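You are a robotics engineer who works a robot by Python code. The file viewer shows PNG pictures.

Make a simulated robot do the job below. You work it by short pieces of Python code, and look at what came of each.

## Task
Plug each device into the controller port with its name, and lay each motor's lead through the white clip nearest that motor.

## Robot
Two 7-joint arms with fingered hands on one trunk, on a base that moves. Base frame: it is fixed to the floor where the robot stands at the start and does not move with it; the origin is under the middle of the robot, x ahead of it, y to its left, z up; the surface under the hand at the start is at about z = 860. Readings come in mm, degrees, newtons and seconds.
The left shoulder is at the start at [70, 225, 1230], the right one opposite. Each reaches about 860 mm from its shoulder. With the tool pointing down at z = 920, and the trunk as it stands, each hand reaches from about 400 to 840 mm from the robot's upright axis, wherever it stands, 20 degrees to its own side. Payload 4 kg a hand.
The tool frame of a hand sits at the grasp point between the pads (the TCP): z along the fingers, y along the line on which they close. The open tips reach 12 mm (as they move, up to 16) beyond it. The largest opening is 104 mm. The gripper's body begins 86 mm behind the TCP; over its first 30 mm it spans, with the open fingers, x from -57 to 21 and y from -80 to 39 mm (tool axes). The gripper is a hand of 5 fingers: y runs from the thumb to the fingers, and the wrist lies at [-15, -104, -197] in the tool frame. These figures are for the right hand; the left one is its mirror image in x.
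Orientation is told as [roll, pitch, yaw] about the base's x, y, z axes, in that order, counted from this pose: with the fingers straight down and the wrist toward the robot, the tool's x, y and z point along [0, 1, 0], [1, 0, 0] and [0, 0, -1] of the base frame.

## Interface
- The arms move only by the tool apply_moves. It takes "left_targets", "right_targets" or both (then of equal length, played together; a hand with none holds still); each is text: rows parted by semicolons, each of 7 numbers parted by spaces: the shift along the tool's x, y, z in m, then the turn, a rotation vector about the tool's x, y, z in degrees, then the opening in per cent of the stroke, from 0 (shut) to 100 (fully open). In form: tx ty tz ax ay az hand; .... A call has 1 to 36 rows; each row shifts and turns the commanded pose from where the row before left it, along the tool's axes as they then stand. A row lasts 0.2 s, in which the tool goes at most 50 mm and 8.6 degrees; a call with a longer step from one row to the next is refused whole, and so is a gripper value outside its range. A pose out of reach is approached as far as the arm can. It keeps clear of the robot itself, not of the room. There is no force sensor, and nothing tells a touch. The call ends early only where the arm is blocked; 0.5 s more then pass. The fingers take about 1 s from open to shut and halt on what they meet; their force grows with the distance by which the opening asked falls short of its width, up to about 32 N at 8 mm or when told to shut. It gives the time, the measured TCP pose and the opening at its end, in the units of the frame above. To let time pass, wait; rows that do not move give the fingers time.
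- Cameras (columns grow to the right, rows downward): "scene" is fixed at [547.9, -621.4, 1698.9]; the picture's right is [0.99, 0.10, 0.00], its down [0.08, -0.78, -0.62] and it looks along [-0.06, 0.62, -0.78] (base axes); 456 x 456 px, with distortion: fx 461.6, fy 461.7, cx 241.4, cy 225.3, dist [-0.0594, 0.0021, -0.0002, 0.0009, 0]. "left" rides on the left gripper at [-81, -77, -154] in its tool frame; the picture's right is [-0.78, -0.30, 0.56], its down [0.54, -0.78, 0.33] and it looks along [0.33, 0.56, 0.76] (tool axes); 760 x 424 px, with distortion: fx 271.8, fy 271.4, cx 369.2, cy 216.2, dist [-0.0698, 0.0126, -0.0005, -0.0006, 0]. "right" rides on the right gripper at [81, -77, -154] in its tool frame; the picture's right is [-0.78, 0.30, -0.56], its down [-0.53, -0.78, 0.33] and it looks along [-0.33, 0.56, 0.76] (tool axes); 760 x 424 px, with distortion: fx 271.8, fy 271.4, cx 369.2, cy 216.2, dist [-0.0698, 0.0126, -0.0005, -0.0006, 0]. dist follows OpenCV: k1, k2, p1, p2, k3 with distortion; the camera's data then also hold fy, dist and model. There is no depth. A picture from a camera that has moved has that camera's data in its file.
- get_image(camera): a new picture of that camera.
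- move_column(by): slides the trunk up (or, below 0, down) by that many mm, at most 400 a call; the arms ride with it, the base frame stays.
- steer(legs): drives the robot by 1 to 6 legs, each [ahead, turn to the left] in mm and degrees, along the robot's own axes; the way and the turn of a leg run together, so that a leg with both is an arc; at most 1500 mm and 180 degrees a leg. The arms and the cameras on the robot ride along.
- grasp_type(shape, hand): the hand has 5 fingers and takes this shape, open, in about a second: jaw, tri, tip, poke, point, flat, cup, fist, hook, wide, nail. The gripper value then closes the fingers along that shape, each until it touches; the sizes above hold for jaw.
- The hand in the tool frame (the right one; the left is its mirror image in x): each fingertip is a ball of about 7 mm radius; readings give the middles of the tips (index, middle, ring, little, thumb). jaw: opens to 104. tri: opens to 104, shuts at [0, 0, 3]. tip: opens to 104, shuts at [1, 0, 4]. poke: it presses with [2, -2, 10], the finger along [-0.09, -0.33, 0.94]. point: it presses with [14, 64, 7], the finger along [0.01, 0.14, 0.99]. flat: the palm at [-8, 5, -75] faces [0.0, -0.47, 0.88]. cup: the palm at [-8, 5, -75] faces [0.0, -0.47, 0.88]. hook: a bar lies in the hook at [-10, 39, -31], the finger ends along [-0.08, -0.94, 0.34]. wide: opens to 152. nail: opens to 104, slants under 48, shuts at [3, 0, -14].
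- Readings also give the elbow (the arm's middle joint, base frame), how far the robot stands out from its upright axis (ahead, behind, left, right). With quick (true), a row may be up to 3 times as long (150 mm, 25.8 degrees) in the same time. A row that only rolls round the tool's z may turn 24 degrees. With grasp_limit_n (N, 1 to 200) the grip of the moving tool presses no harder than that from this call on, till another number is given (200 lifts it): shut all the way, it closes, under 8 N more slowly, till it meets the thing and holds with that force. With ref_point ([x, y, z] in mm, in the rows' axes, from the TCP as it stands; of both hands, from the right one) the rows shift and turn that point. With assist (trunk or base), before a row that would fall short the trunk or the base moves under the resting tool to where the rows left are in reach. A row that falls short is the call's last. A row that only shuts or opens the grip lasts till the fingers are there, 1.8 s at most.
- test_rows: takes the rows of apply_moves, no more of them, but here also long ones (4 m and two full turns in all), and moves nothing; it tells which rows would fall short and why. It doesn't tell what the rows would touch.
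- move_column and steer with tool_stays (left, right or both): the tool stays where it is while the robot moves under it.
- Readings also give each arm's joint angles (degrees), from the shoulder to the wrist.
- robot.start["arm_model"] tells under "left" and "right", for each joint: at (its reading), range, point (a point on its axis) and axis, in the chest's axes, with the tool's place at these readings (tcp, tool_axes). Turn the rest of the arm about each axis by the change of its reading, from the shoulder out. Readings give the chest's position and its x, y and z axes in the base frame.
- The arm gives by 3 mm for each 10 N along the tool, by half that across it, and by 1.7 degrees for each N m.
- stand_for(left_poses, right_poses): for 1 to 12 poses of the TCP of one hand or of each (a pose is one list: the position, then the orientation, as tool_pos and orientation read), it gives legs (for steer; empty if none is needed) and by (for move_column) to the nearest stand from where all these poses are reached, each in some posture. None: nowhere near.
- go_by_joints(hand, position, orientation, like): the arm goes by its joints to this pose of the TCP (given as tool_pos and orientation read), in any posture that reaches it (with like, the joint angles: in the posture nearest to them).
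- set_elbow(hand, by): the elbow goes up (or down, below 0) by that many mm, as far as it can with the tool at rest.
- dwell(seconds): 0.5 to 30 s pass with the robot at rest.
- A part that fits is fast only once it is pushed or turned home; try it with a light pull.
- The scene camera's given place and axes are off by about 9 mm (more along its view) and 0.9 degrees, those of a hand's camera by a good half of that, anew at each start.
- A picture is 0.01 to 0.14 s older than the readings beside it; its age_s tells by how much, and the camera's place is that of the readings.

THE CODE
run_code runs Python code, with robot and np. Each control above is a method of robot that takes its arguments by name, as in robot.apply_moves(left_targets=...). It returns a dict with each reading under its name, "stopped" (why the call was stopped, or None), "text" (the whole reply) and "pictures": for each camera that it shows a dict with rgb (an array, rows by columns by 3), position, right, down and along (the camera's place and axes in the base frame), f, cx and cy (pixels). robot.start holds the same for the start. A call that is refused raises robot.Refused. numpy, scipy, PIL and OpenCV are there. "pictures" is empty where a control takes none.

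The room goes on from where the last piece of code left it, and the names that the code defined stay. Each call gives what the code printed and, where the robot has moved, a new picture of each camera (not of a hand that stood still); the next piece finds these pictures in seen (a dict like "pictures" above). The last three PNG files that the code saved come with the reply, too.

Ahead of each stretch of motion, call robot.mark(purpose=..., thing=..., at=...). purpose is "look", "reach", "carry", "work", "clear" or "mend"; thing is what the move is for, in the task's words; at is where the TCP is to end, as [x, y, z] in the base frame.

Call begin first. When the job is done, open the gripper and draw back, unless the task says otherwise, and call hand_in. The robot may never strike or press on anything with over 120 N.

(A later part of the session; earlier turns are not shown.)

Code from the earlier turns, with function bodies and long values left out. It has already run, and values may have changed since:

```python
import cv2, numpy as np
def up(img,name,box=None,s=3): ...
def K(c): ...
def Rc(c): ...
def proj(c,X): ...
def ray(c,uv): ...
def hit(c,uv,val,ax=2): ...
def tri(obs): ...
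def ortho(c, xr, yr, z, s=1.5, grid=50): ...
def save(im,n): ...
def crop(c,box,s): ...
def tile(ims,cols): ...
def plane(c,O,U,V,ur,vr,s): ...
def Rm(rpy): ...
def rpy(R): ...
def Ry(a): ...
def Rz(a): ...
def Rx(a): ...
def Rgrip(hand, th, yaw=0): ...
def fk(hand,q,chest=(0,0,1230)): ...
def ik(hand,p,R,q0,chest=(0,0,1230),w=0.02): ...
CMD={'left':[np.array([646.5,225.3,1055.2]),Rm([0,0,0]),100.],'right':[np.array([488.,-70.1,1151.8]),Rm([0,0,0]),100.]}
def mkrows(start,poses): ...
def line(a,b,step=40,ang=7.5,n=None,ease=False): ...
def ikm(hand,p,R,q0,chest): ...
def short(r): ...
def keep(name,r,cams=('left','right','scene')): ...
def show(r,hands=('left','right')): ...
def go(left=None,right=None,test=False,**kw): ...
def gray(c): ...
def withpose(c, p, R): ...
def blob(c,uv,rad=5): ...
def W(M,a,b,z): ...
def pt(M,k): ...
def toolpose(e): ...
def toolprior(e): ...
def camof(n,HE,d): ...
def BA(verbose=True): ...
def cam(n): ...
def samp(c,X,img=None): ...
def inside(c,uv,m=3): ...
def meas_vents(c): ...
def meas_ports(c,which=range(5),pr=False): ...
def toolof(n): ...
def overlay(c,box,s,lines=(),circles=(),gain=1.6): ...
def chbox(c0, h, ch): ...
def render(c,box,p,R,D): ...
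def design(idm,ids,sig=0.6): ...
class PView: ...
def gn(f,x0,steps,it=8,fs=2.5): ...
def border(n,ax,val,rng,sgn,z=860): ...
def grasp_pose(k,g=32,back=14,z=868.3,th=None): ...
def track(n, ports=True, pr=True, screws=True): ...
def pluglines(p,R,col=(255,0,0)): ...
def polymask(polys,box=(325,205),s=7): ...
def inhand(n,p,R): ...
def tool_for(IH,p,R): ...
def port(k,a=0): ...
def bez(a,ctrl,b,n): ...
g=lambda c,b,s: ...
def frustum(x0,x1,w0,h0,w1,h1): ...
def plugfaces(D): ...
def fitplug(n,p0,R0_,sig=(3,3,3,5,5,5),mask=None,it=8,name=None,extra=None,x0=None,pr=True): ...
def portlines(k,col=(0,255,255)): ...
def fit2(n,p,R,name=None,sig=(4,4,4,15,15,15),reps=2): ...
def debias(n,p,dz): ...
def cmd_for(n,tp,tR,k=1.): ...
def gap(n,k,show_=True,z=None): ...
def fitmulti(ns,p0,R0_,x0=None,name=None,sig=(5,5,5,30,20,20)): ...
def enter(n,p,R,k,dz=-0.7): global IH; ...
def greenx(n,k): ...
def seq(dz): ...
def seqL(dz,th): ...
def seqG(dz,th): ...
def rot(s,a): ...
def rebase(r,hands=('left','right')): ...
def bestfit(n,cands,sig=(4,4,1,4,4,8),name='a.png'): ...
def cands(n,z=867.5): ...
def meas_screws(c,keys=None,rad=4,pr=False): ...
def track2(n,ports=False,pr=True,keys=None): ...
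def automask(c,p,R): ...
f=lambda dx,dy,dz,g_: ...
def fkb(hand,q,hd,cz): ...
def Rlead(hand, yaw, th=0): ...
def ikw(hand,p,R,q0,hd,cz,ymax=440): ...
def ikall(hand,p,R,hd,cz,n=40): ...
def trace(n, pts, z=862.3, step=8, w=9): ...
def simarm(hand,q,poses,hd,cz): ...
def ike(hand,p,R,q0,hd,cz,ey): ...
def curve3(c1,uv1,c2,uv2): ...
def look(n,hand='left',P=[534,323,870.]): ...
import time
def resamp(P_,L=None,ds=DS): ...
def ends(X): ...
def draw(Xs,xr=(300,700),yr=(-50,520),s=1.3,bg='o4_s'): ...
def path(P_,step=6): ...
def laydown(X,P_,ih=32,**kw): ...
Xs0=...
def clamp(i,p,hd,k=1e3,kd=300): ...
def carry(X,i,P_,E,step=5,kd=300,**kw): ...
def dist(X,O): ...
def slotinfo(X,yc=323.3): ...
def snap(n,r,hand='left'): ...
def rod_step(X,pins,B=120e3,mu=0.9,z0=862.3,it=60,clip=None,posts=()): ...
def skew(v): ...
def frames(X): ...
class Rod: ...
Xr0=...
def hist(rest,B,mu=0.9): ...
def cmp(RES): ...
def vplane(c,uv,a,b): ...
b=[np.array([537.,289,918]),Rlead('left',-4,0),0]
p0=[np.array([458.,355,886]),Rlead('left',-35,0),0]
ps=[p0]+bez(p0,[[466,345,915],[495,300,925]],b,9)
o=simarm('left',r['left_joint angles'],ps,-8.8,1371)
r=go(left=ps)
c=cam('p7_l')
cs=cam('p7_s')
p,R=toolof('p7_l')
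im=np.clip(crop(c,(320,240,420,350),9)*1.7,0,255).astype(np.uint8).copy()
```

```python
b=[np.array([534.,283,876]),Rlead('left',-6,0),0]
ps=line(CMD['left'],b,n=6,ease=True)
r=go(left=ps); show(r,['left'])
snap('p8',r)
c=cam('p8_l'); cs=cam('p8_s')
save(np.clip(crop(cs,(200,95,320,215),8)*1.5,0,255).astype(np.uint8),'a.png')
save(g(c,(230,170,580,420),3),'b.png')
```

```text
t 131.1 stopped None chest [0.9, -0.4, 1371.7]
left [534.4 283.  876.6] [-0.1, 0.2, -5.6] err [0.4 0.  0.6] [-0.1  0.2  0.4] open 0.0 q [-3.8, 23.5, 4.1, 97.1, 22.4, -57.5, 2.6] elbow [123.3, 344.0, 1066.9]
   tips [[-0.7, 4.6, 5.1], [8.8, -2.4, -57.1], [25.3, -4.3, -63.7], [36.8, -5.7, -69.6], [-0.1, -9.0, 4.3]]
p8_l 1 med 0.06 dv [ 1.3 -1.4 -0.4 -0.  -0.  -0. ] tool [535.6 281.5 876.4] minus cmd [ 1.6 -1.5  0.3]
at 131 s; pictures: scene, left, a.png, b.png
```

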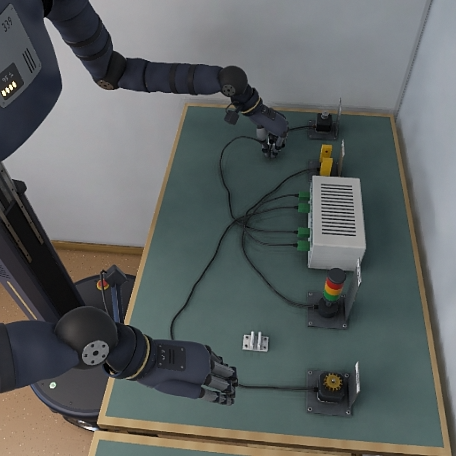

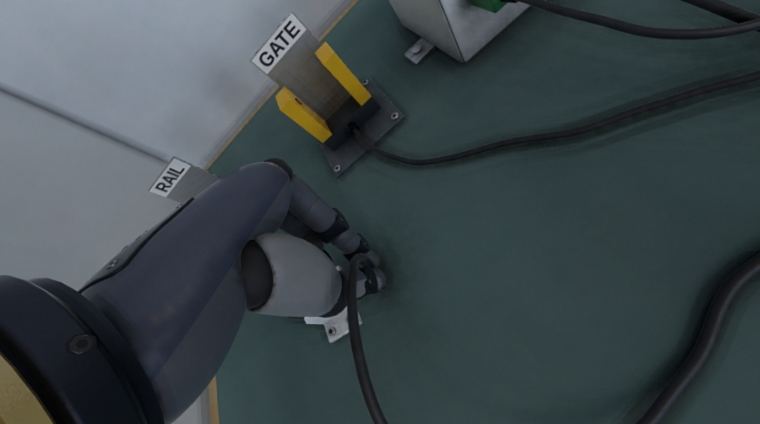

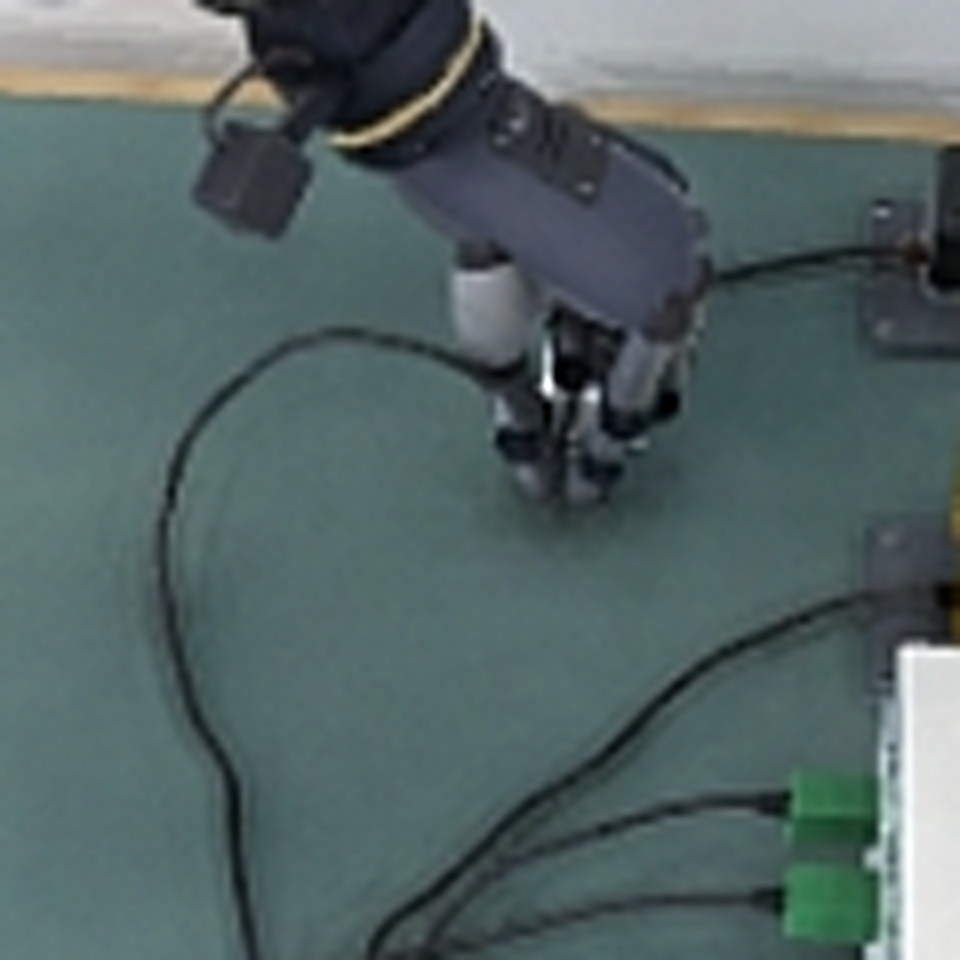

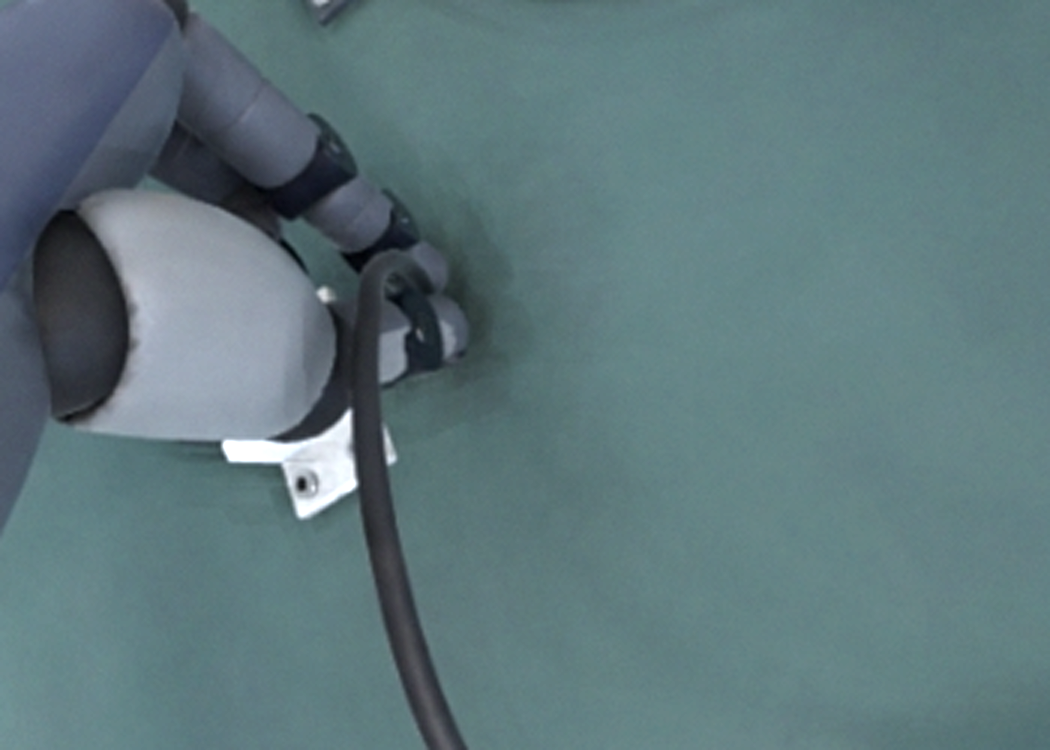

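```python
def hist2(B,gj,tw,mu=0.9):
    rd=Rod(Xs0,0.,B,mu,gj); rd.k0[:,0]=tw/(rd.n-1); o={}
    for k in range(3): rd.step()
    o['n2']=rd.X(); rd.extra[60:66]=25
    X=rd.X(); p=X[30]; T=X[31]-X[30]; h0=np.degrees(np.arctan2(T[1],T[0]))%360
    rd.move(30,[[p[0],p[1],885,0],[400,364,915,238-h0],[470,360,925,258-h0],[538,356,925,273-h0]],step=7,it=20); o['n5']=rd.X()
    rd.move(30,[[534,355,901,18],[532,356,866,14]],step=7,it=20); o['o3']=rd.X()
    X=rd.X(); rd.move(31,[[500,345,900,0],[490,335,940,0],[481,330,977,0]],clampit=False,step=7,it=20); o['o4']=rd.X()
    rd.move(30,[[440,310,955,0],[412,277,915,0]],clampit=False,step=7,it=20); o['p1']=rd.X()
    for p in path([[404,280,0],[423,337,0]],5): rd.step(posts=[(p[:2],13)],it=25)
    for k in range(3): rd.step(posts=[(p[:2],13)])
    o['p3']=rd.X()
    return rd,o
t0=time.time(); RES={}
for key in ((150e3,0.8,2*np.pi),(150e3,0.8,-2*np.pi),(150e3,5,0),(400e3,0.8,0)):
    RES[key]=hist2(*key); print(key,round(time.time()-t0),[round(v[5:60,2].max()) for v in RES[key][1].values()])
cmp(RES)
```

```text
(150000.0, 0.8, 6.283185307179586) 8 [866, 926, 874, 976, 934, 866]
(150000.0, 0.8, -6.283185307179586) 17 [866, 924, 866, 976, 915, 866]
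(150000.0, 5, 0) 27 [866, 924, 866, 976, 915, 866]
(400000.0, 0.8, 0) 36 [867, 928, 867, 976, 943, 932]
at 131 s; pictures: a.png
```

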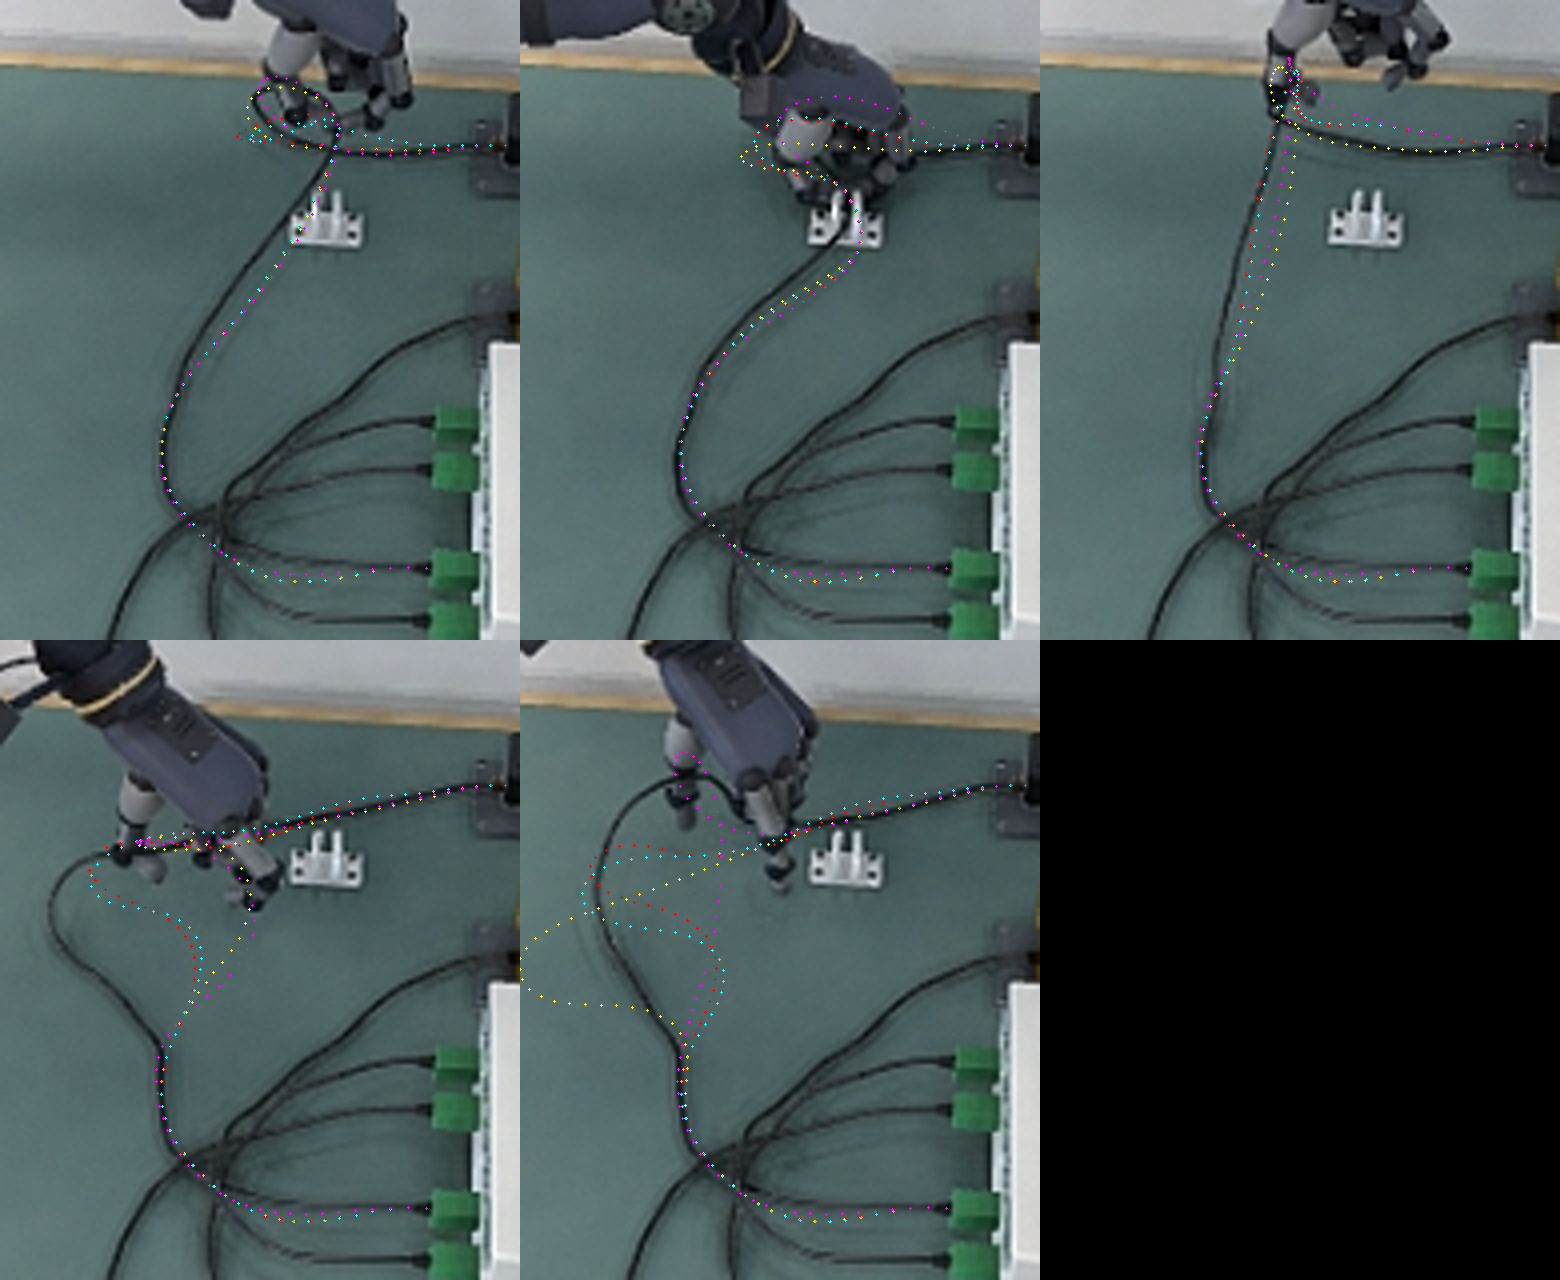

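```python
robot.mark(purpose='clear',thing="left motor's lead",at=[530,275,960])
p,R,_=CMD['left']
r=go(left=[[p+[0,0,-1],R,7],[p+[0,0,-1],R,18]]); show(r,['left'])
snap('p9',r)
c=cam('p9_l'); cs=cam('p9_s')
save(np.clip(crop(cs,(200,95,320,215),8)*1.5,0,255).astype(np.uint8),'a.png')
save(g(c,(230,170,580,420),3),'b.png')
```

```text
t 132.2 stopped None chest [0.8, -0.3, 1371.7]
left [535.  283.  874.3] [-0.1, 0.2, -5.6] err [ 1.   0.  -0.7] [-0.1  0.2  0.4] open 19.6 q [-3.8, 23.5, 4.1, 96.9, 22.3, -57.3, 2.5] elbow [123.3, 344.0, 1066.9]
   tips [[0.1, 17.3, 3.8], [9.6, -3.8, -47.4], [24.6, -7.1, -54.5], [35.9, -8.9, -62.4], [0.9, -18.5, 2.9]]
no features
p9_l 0 med None dv [0. 0. 0. 0. 0. 0.] tool [534.3 283.  874.9] minus cmd [ 0.3  0.  -0.1]
at 132 s; pictures: scene, left, a.png, b.png
```

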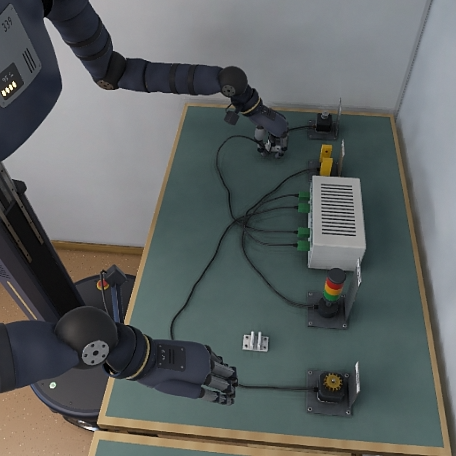

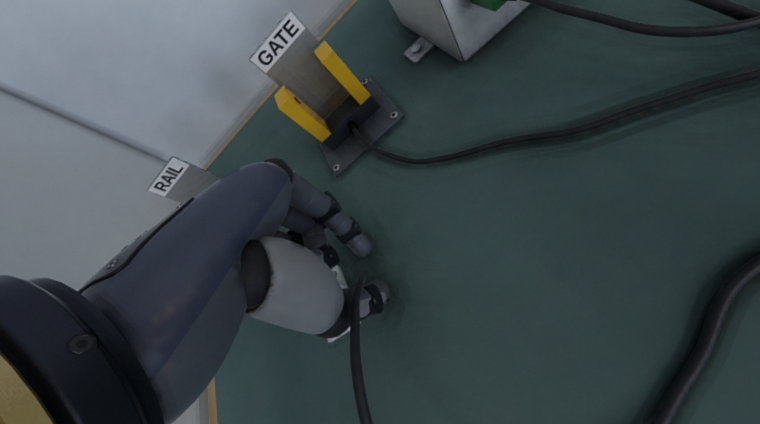

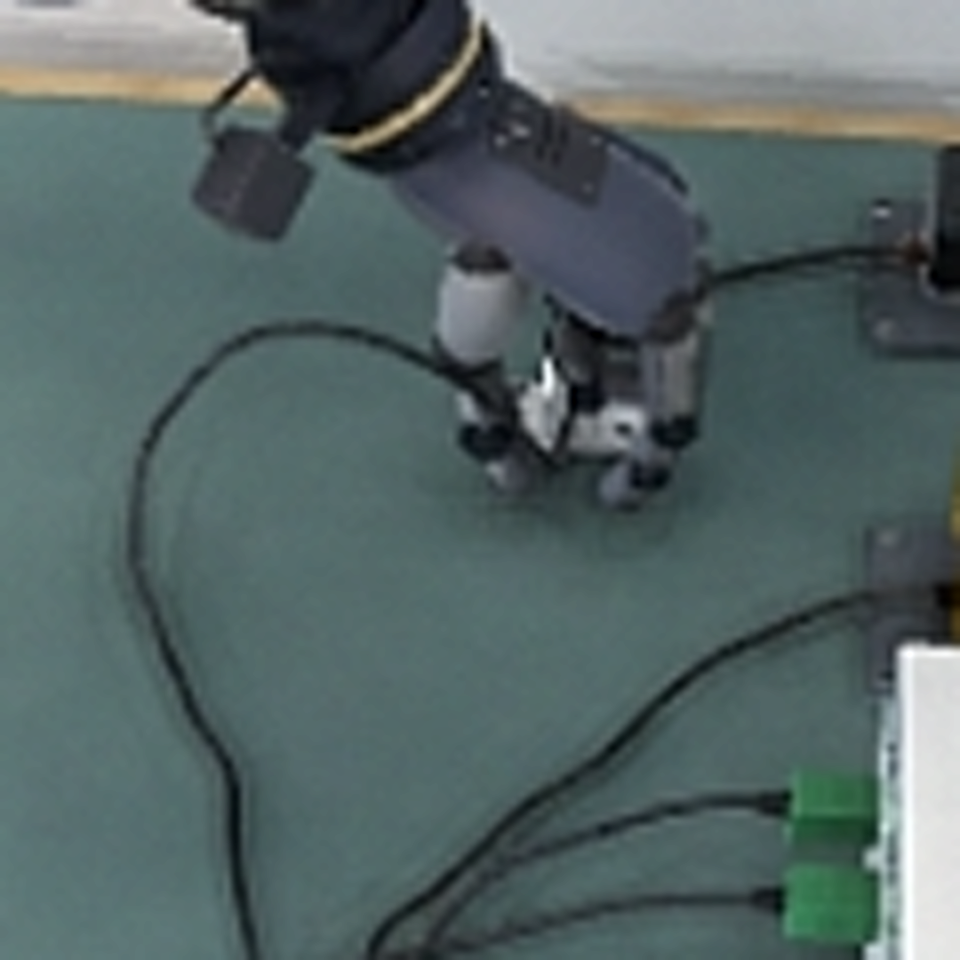

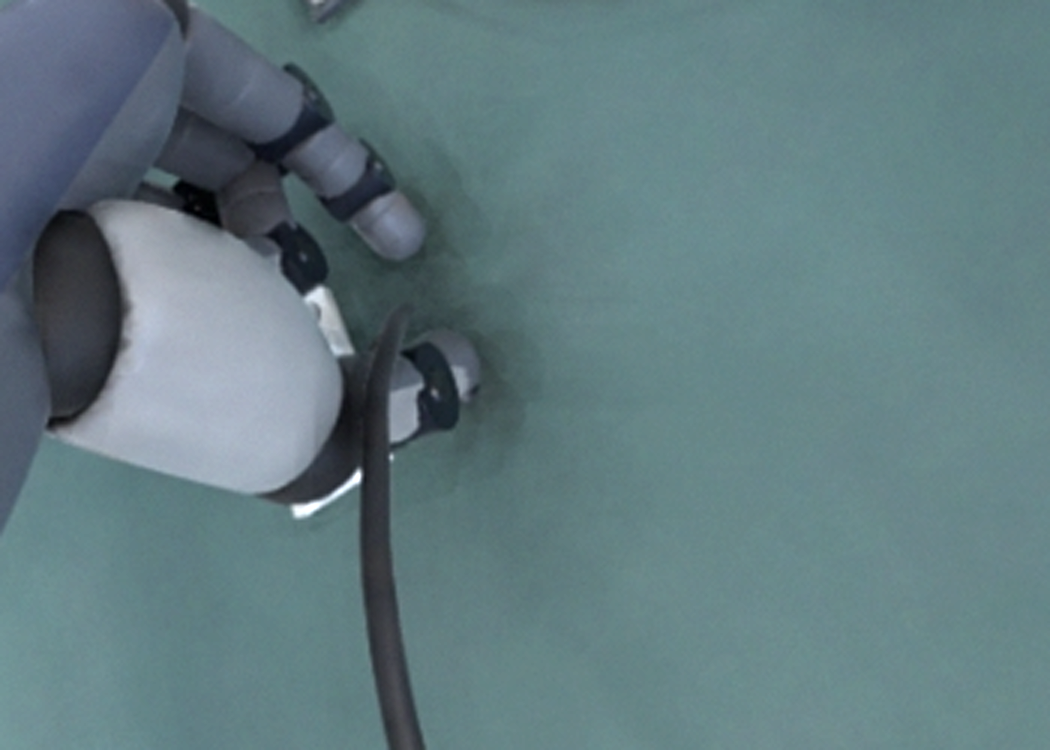

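```python
robot.mark(purpose='work',thing="left motor's lead",at=[539,228,875])
b=[np.array([539.,228,875]),Rlead('left',-6,-22),18]
a=CMD['left']; m=[np.array([538.,266,875]),Rlead('left',-6,-15),18]
ps=line(a,m,n=3)+line(m,b,n=3)
o=simarm('left',r['left_joint angles'],ps,-8.8,1371); print(o[-1])
r=go(left=ps); show(r,['left'])
snap('q1',r)
c=cam('q1_l'); cs=cam('q1_s')
save(np.clip(crop(cs,(200,105,320,225),8)*1.5,0,255).astype(np.uint8),'a.png')
save(g(c,(230,170,580,420),3),'b.png')
```

```text
(array([  0.1,  12.3,  -8.4,  98.3, -15.9, -64.3,  10.3]), np.float64(0.0009070791855741349), array([ 133.7,  275.1, 1048. ]), array([ 428.8,  179.2, 1063.5]))
t 133.9 stopped None chest [1.0, -0.8, 1371.7]
left [539.6 229.  875.4] [21.9, 0.2, -6.0] err [0.6 1.  0.4] [-0.1  0.2  0. ] open 19.3 q [0.1, 12.4, -8.4, 98.4, -15.6, -64.3, 10.2] elbow [137.1, 275.6, 1046.8]
   tips [[0.1, 17.3, 3.8], [9.3, -3.6, -46.5], [24.6, -7.1, -54.5], [35.9, -8.9, -62.4], [0.9, -18.5, 2.9]]
q1_l 2 med 0.23 dv [ 1.7 -0.3 -0.3 -0.  -0.  -0. ] tool [540.7 228.1 874.6] minus cmd [ 1.7  0.1 -0.4]
at 134 s; pictures: scene, left, a.png, b.png
```

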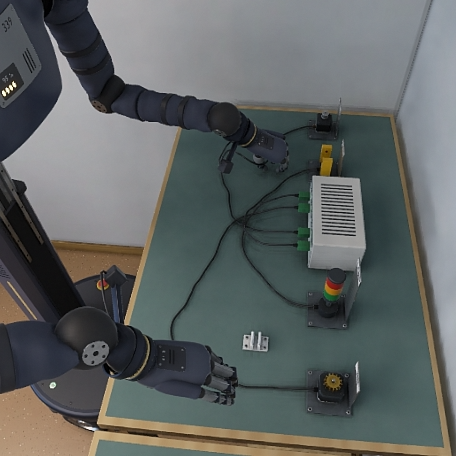

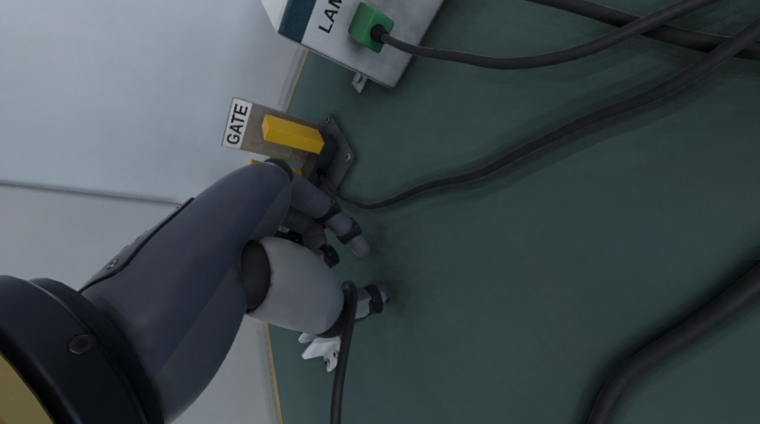

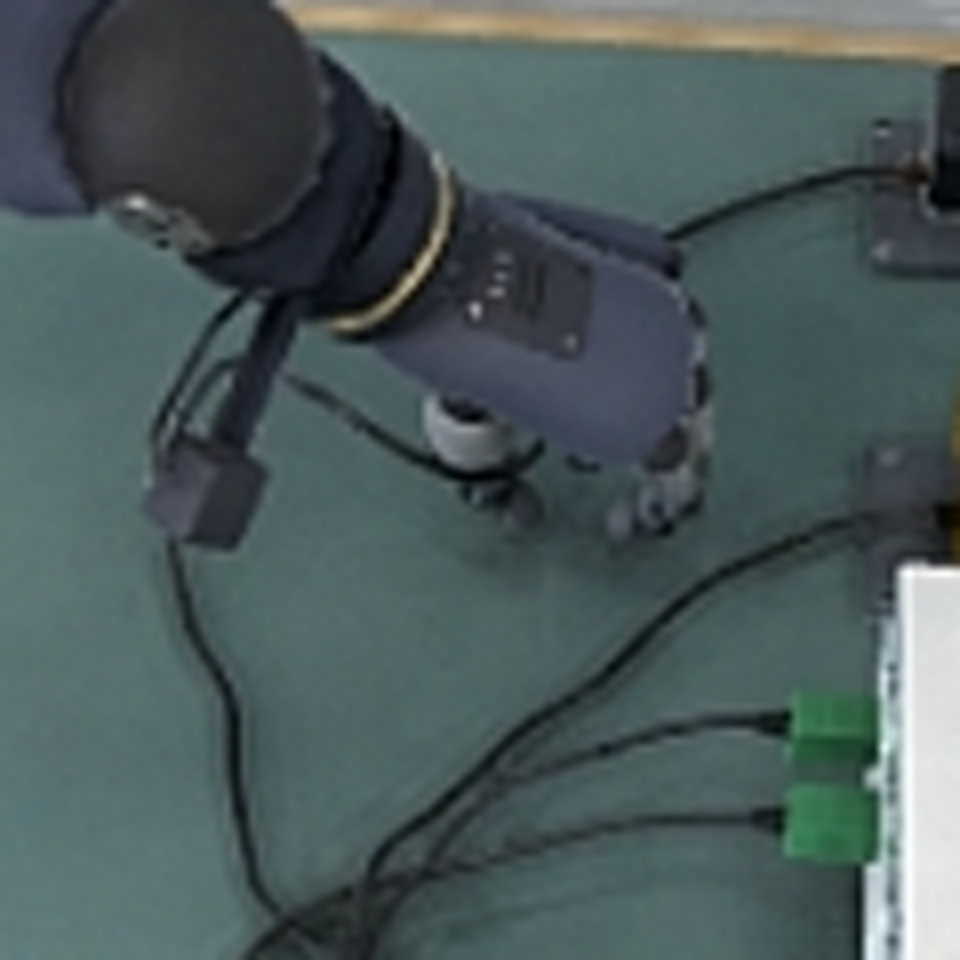

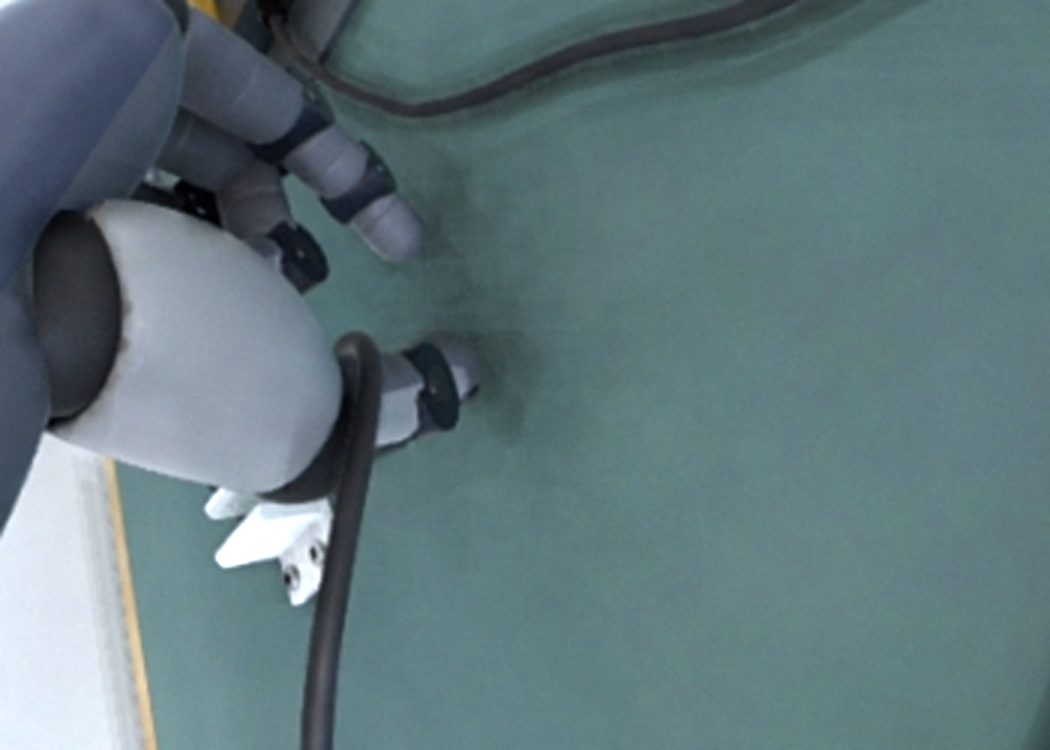

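```python
save(np.clip(crop(c,(280,270,400,400),7)*2,0,255).astype(np.uint8),'b.png')
def fitto(rd,Xt,steps=12):
    X0=rd.X(); n=rd.n+1
    Xt=resamp(Xt,ds=0.5); Xt=Xt[np.linspace(0,len(Xt)-1,n).astype(int)]
    rd.end=(Xt[-1].copy(),np.eye(3))
    for k in range(1,steps+1):
        T=X0+(Xt-X0)*k/steps; rd.step([(i,T[i],15.) for i in range(2,n-1)],it=15)
    return rd
Xa5=np.array([(655,408,873),(637,406,872),(600,395,863),(550,376,862.3),(500,365,862.3),(470,362,863),(455,356,877),(438,346,903),(413,331,922),(391,316,923),(372,296,903),(366,272,878),(378,238,864),(401,207,862.3),(438,155,862.3),(448,100,862.3),(468,58,862.3),(510,22,866),(560,5,895),(590,4,904),(606,4,904.6)])
print(len(resamp(Xa5)))
ims=[]; cs=cam('p5_s'); im2=np.clip(crop(cs,(170,90,320,240),6)*1.4,0,255).astype(np.uint8).copy()
RD={}
for key,col in zip(((1,120e3),(1,250e3),(1,500e3),(0.5,250e3)),[(255,255,0),(255,0,0),(0,255,255),(255,0,255)]):
    rd=Rod(Xr0,key[0],key[1],1.0); rd.extra[52:66]=25; fitto(rd,Xa5)
    for k in range(6): rd.step(posts=[(np.array([441,360.]),10)])
    X=rd.X(); print(key,X[5+np.argmax(X[5:60,2])].round(0)); RD[key]=rd
    for a in ((proj(cs,X)-[170,90]+.42)*6).astype(np.int32): cv2.circle(im2,tuple(map(int,a)),2,col,-1)
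save(im2,'a.png')
```

```text
79
(1, 120000.0) [607. 400. 865.]
(1, 250000.0) [606. 400. 867.]
(1, 500000.0) [606. 401. 867.]
(0.5, 250000.0) [606. 400. 866.]
at 134 s; pictures: b.png, a.png
```

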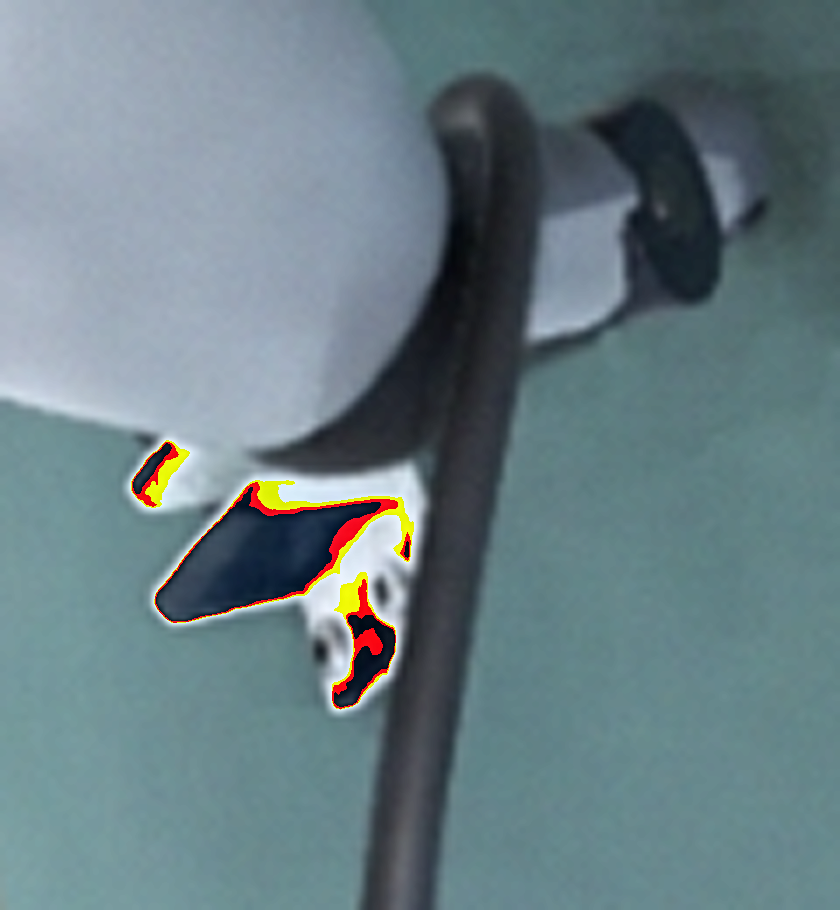

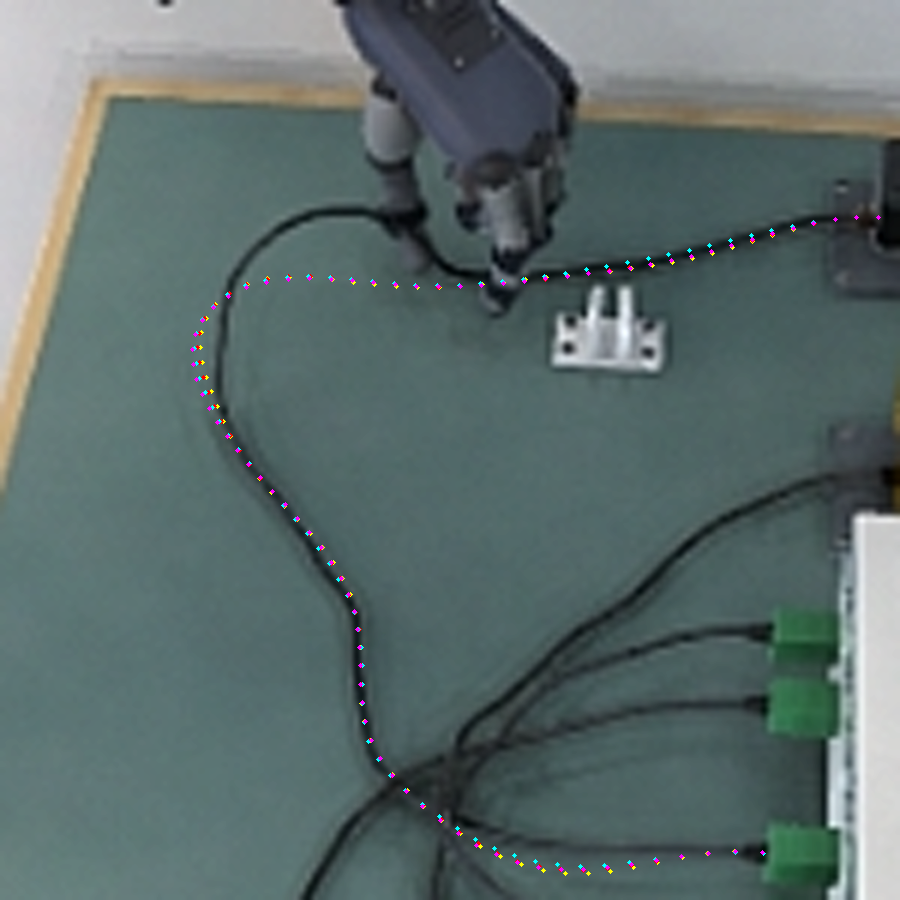

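```python
robot.mark(purpose='clear',thing="left motor's lead",at=[530,268,950])
R=CMD['left'][1]
ps=[[np.array([538.,238,879]),R,23],[np.array([537.,250,888]),R,30],[np.array([535.,260,903]),R,38],[np.array([533.,266,924]),Rlead('left',-2,-18),45],[np.array([530.,268,945]),Rlead('left',3,-13),50]]
r=go(left=ps); show(r,['left'])
snap('q2',r)
c=cam('q2_l'); cs=cam('q2_s')
save(np.clip(crop(cs,(200,95,320,215),8)*1.5,0,255).astype(np.uint8),'a.png')
save(g(c,(230,170,580,420),3),'b.png')
```

```text
t 135.4 stopped None chest [0.8, -0.5, 1371.7]
left [529.5 267.8 944. ] [12.9, -0.1, 3.0] err [-0.5 -0.2 -1. ] [-0.1 -0.1 -0. ] open 50.7 q [-0.2, 14.8, 1.7, 110.6, -4.2, -76.5, 10.1] elbow [135.6, 292.7, 1053.5]
   tips [[-0.1, 32.5, 3.8], [9.3, -3.6, -46.5], [24.6, -7.1, -54.5], [35.9, -8.9, -62.4], [1.1, -33.9, 2.6]]
q2_l 2 med 0.1 dv [ 1.  -1.1 -0.4 -0.  -0.  -0. ] tool [531.  266.4 944.6] minus cmd [ 1.  -1.6 -0.4]
at 135 s; pictures: scene, left, a.png, b.png
```

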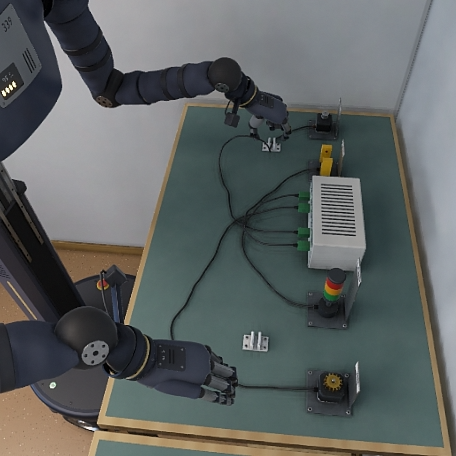

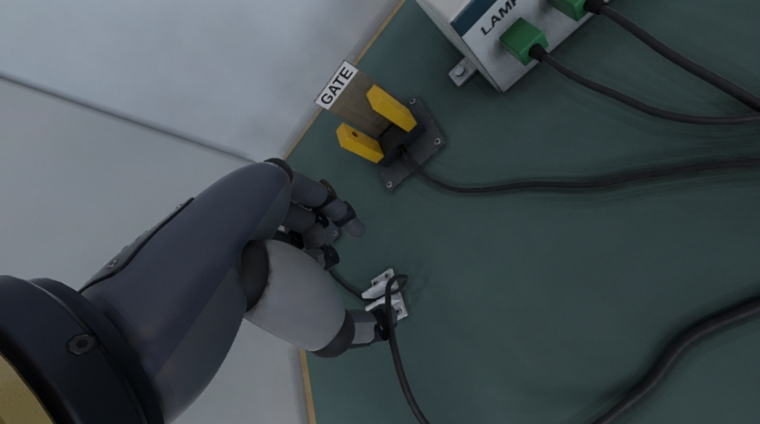

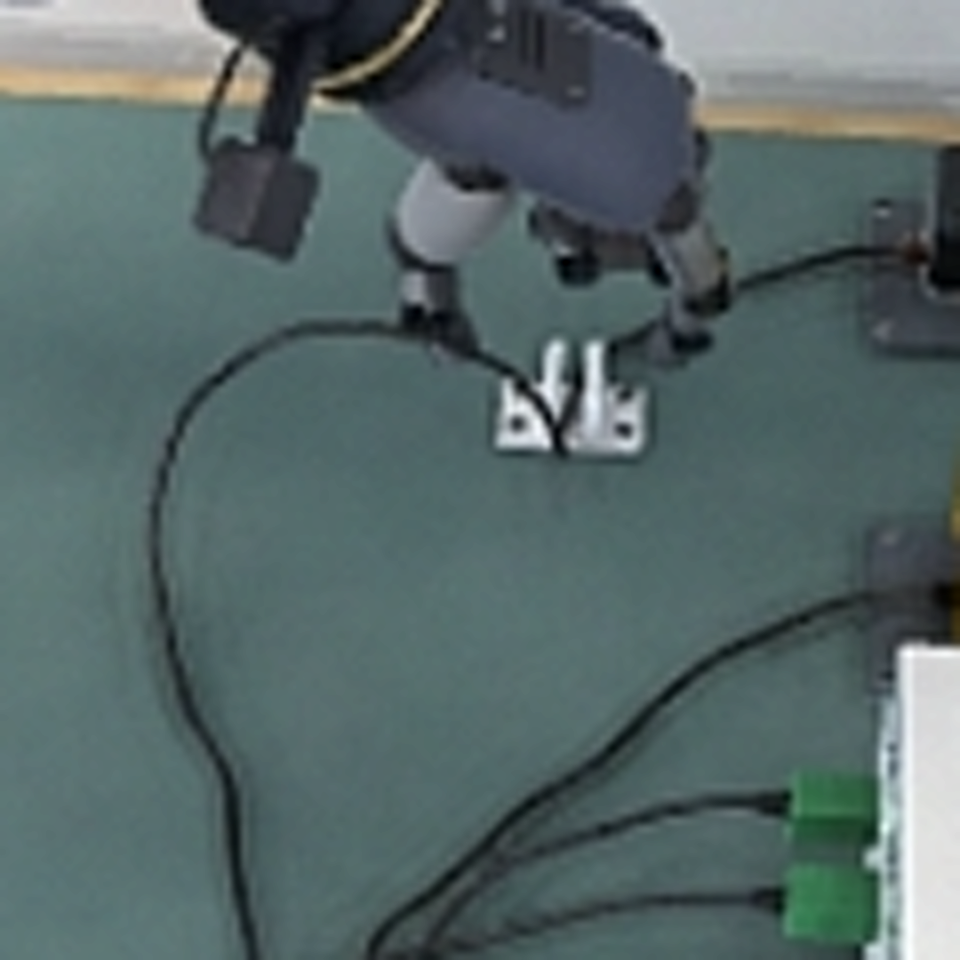

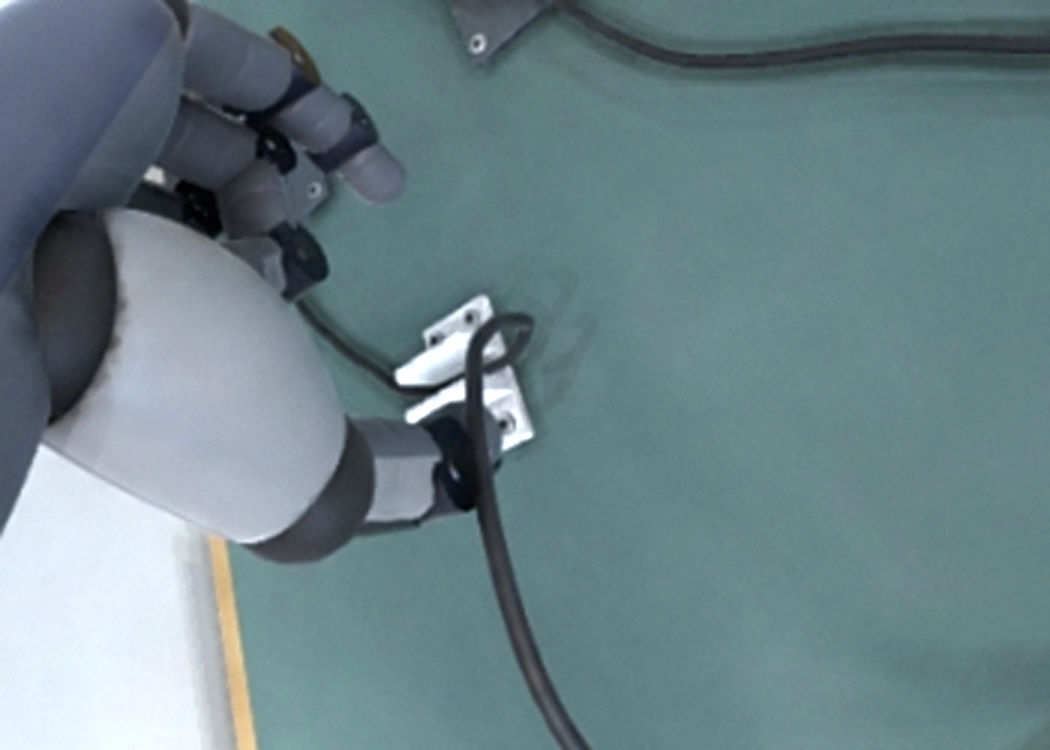

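```python
Lf=np.array([(528,320),(505,320),(483,335),(474,370),(475,420),(483,480),(497,560),(520,640),(550,710),(572,748)],float)/3+[230,170]-.333
S=np.array([(563,455),(556,430),(540,400),(515,375),(480,355),(440,340),(400,331),(350,327),(300,331),(250,355),(205,395),(172,445),(156,520),(158,590),(180,680),(225,770)])/8+[200,95]-0.44
A=curve3(c,Lf,cs,S); p,R=toolof('q2_l'); print(np.c_[A,(A[:,:3]-p)@R])
print('thumb',p+R@np.array(r['left_fingertips'][4]))
Lf=np.array([(310,315),(345,348),(380,373),(410,390),(440,386),(490,367),(512,352),(525,335)],float)/3+[230,170]-.333
S=np.array([(800,265),(740,290),(660,328),(615,352),(585,372),(575,395),(566,425),(562,455)])/8+[200,95]-0.44
print(curve3(c,Lf,cs,S))
def gg(c,b,s,k=1.9): return np.clip(crop(c,b,s).astype(float)*k,0,255).astype(np.uint8)
save(gg(c,(330,245,440,345),9,1.6),'b.png'); save(gg(cs,(245,125,295,165),20,1.2),'a.png')
```

```text
[[ 487.8  197.6 1002.1    0.   -52.   -46.6  -70.9]
 [ 493.1  207.5  992.2   -0.   -44.7  -40.8  -59.1]
 [ 521.6  266.9  921.6    0.    -4.1   -9.4   22.7]
 [ 519.5  282.1  910.2   -0.     8.2  -10.7   37.2]
 [ 524.8  335.   853.4    0.    46.8   -2.7  104.3]
 [ 530.1  442.   735.6   -0.   124.4    7.9  242.9]
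 [ 472.1  249.6  958.3   -0.1  -10.2  -59.6  -16.4]
 [ 460.1  253.3  954.4    0.    -7.   -71.4  -11.7]
 [ 449.4  252.8  952.7   -0.    -7.2  -82.2  -10. ]
 [ 442.3  259.3  942.7   -0.    -2.8  -88.9    1.2]]
thumb [497.1 266.3 942.3]
[[593.6 398.9 860.4  -0. ]
 [573.4 386.1 857.1   0. ]
 [555.4 368.  859.1  -0.1]
 [543.  353.8 860.6  -0. ]
 [536.1 333.2 867.6   0. ]
 [532.6 309.2 869.4   0.1]
 [532.3 297.4 871.8   0. ]
 [532.3 286.  878.6   0. ]]
at 135 s; pictures: b.png, a.png
```

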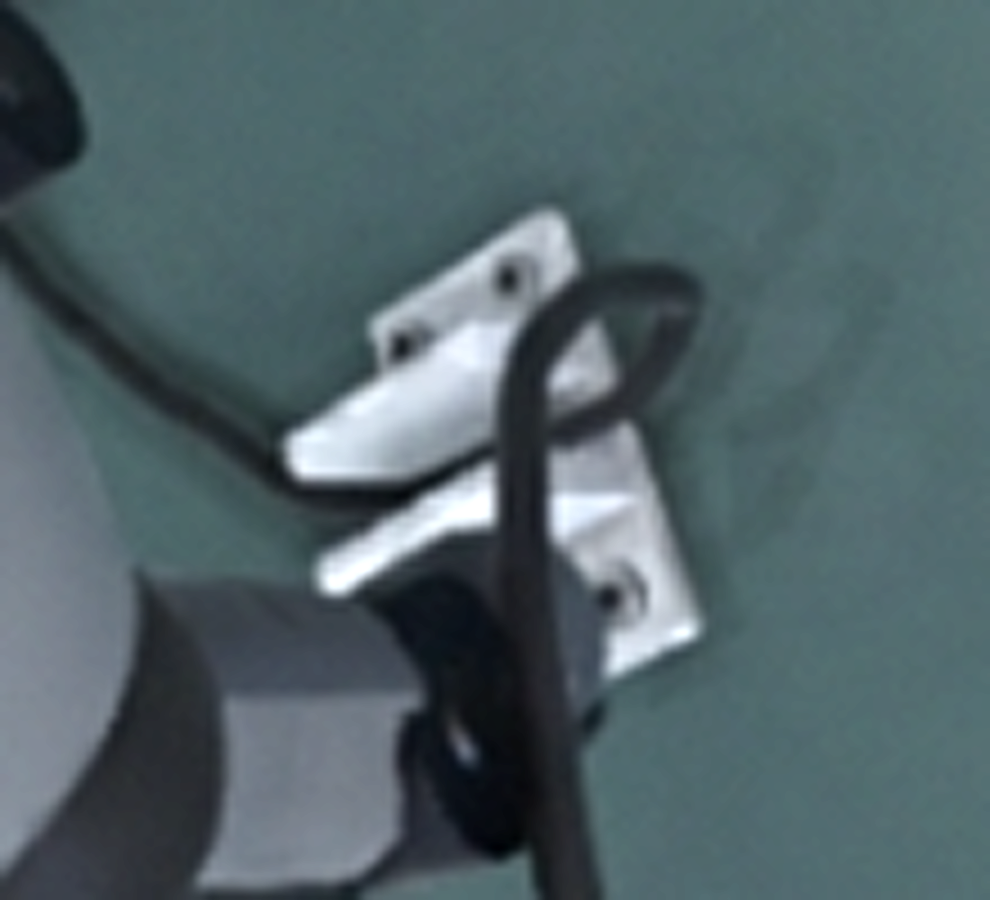

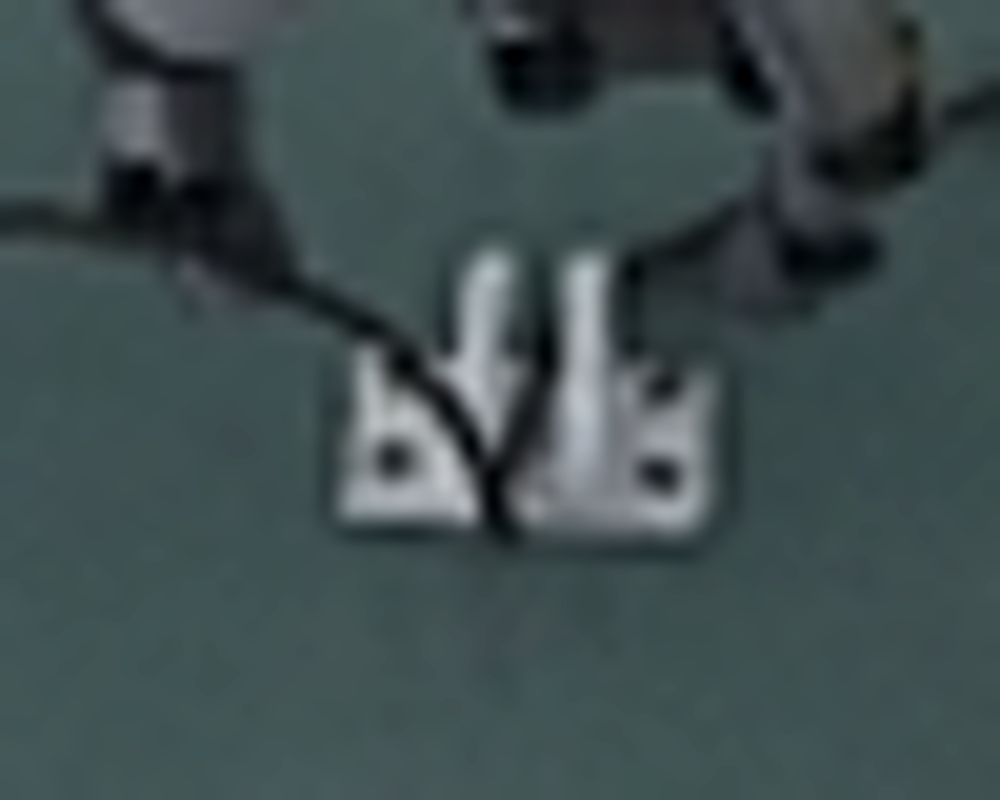

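```python
Xq2=np.array([(655,408,873),(637,406,872),(595,394,863),(558,370,862.3),(541,348,864),(535,330,866),(532.5,308,867),(532,287,877),(528,272,900),(518,262,927),(497,256,946),(465,254,951),(435,256,938),(410,252,912),(398,238,885),(402,213,866),(420,182,862.3),(438,155,862.3),(448,100,862.3),(468,58,862.3),(510,22,866),(560,5,895),(590,4,904),(606,4,904.6)])
Xp1=np.array([(655,408,873),(637,406,872),(595,392,863),(550,372,862.3),(500,348,866),(455,315,885),(415,282,912),(385,268,905),(360,262,882),(356,245,866),(375,220,862.3),(405,197,862.3),(438,155,862.3),(448,100,862.3),(468,58,862.3),(510,22,866),(560,5,895),(590,4,904),(606,4,904.6)])
print(len(resamp(Xq2)),len(resamp(Xp1)))
CL=(534.1,323.3)
cs=cam('q2_s'); im2=np.clip(crop(cs,(170,90,320,240),6)*1.4,0,255).astype(np.uint8).copy()
for a in ((proj(cs,resamp(Xq2))-[170,90]+.42)*6).astype(np.int32): cv2.circle(im2,tuple(map(int,a)),2,(255,255,255),-1)
RD={}; t0=time.time()
for key,col in zip(((0,500e3,2.5),(1,500e3,2.5),(0,1200e3,4),(1,200e3,2.5)),[(255,255,0),(255,0,0),(0,255,255),(255,0,255)]):
    rd=Rod(Xr0,key[0],key[1],key[2]); rd.extra[52:66]=15; fitto(rd,Xa5,8); 
    Xt=resamp(Xq2,ds=0.5); Xt=Xt[np.linspace(0,len(Xt)-1,rd.n+1).astype(int)]; X0=rd.X()
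    for k in range(1,9): rd.step([(i,(X0+(Xt-X0)*k/8)[i],40.) for i in range(2,rd.n)],it=15)
    for k in range(6): rd.step(posts=[(np.array([497,266.]),10)],clip=CL)
    X=rd.X(); print(key,X[5+np.argmax(X[5:60,2])].round(0),slotinfo(X),round(time.time()-t0)); RD[key]=rd
    for a in ((proj(cs,X)-[170,90]+.42)*6).astype(np.int32): cv2.circle(im2,tuple(map(int,a)),2,col,-1)
save(im2,'a.png')
```

```text
80 78
(0, 500000.0, 2.5) [606. 401. 868.] [[538.3, 338.3, 864.4], [534.1, 322.9, 864.6], [531.8, 308.1, 864.3]] 3
(1, 500000.0, 2.5) [447. 273. 926.] [[538.3, 338.1, 863.7], [533.3, 322.9, 865.0], [529.3, 308.6, 867.0]] 6
(0, 1200000.0, 4) [437. 260. 943.] [[539.3, 338.3, 866.4], [534.8, 323.7, 870.9], [530.8, 308.4, 877.3]] 9
(1, 200000.0, 2.5) [606. 400. 866.] [[537.9, 338.2, 864.3], [534.4, 323.7, 864.8], [532.5, 307.8, 864.4]] 11
at 135 s; pictures: a.png
```

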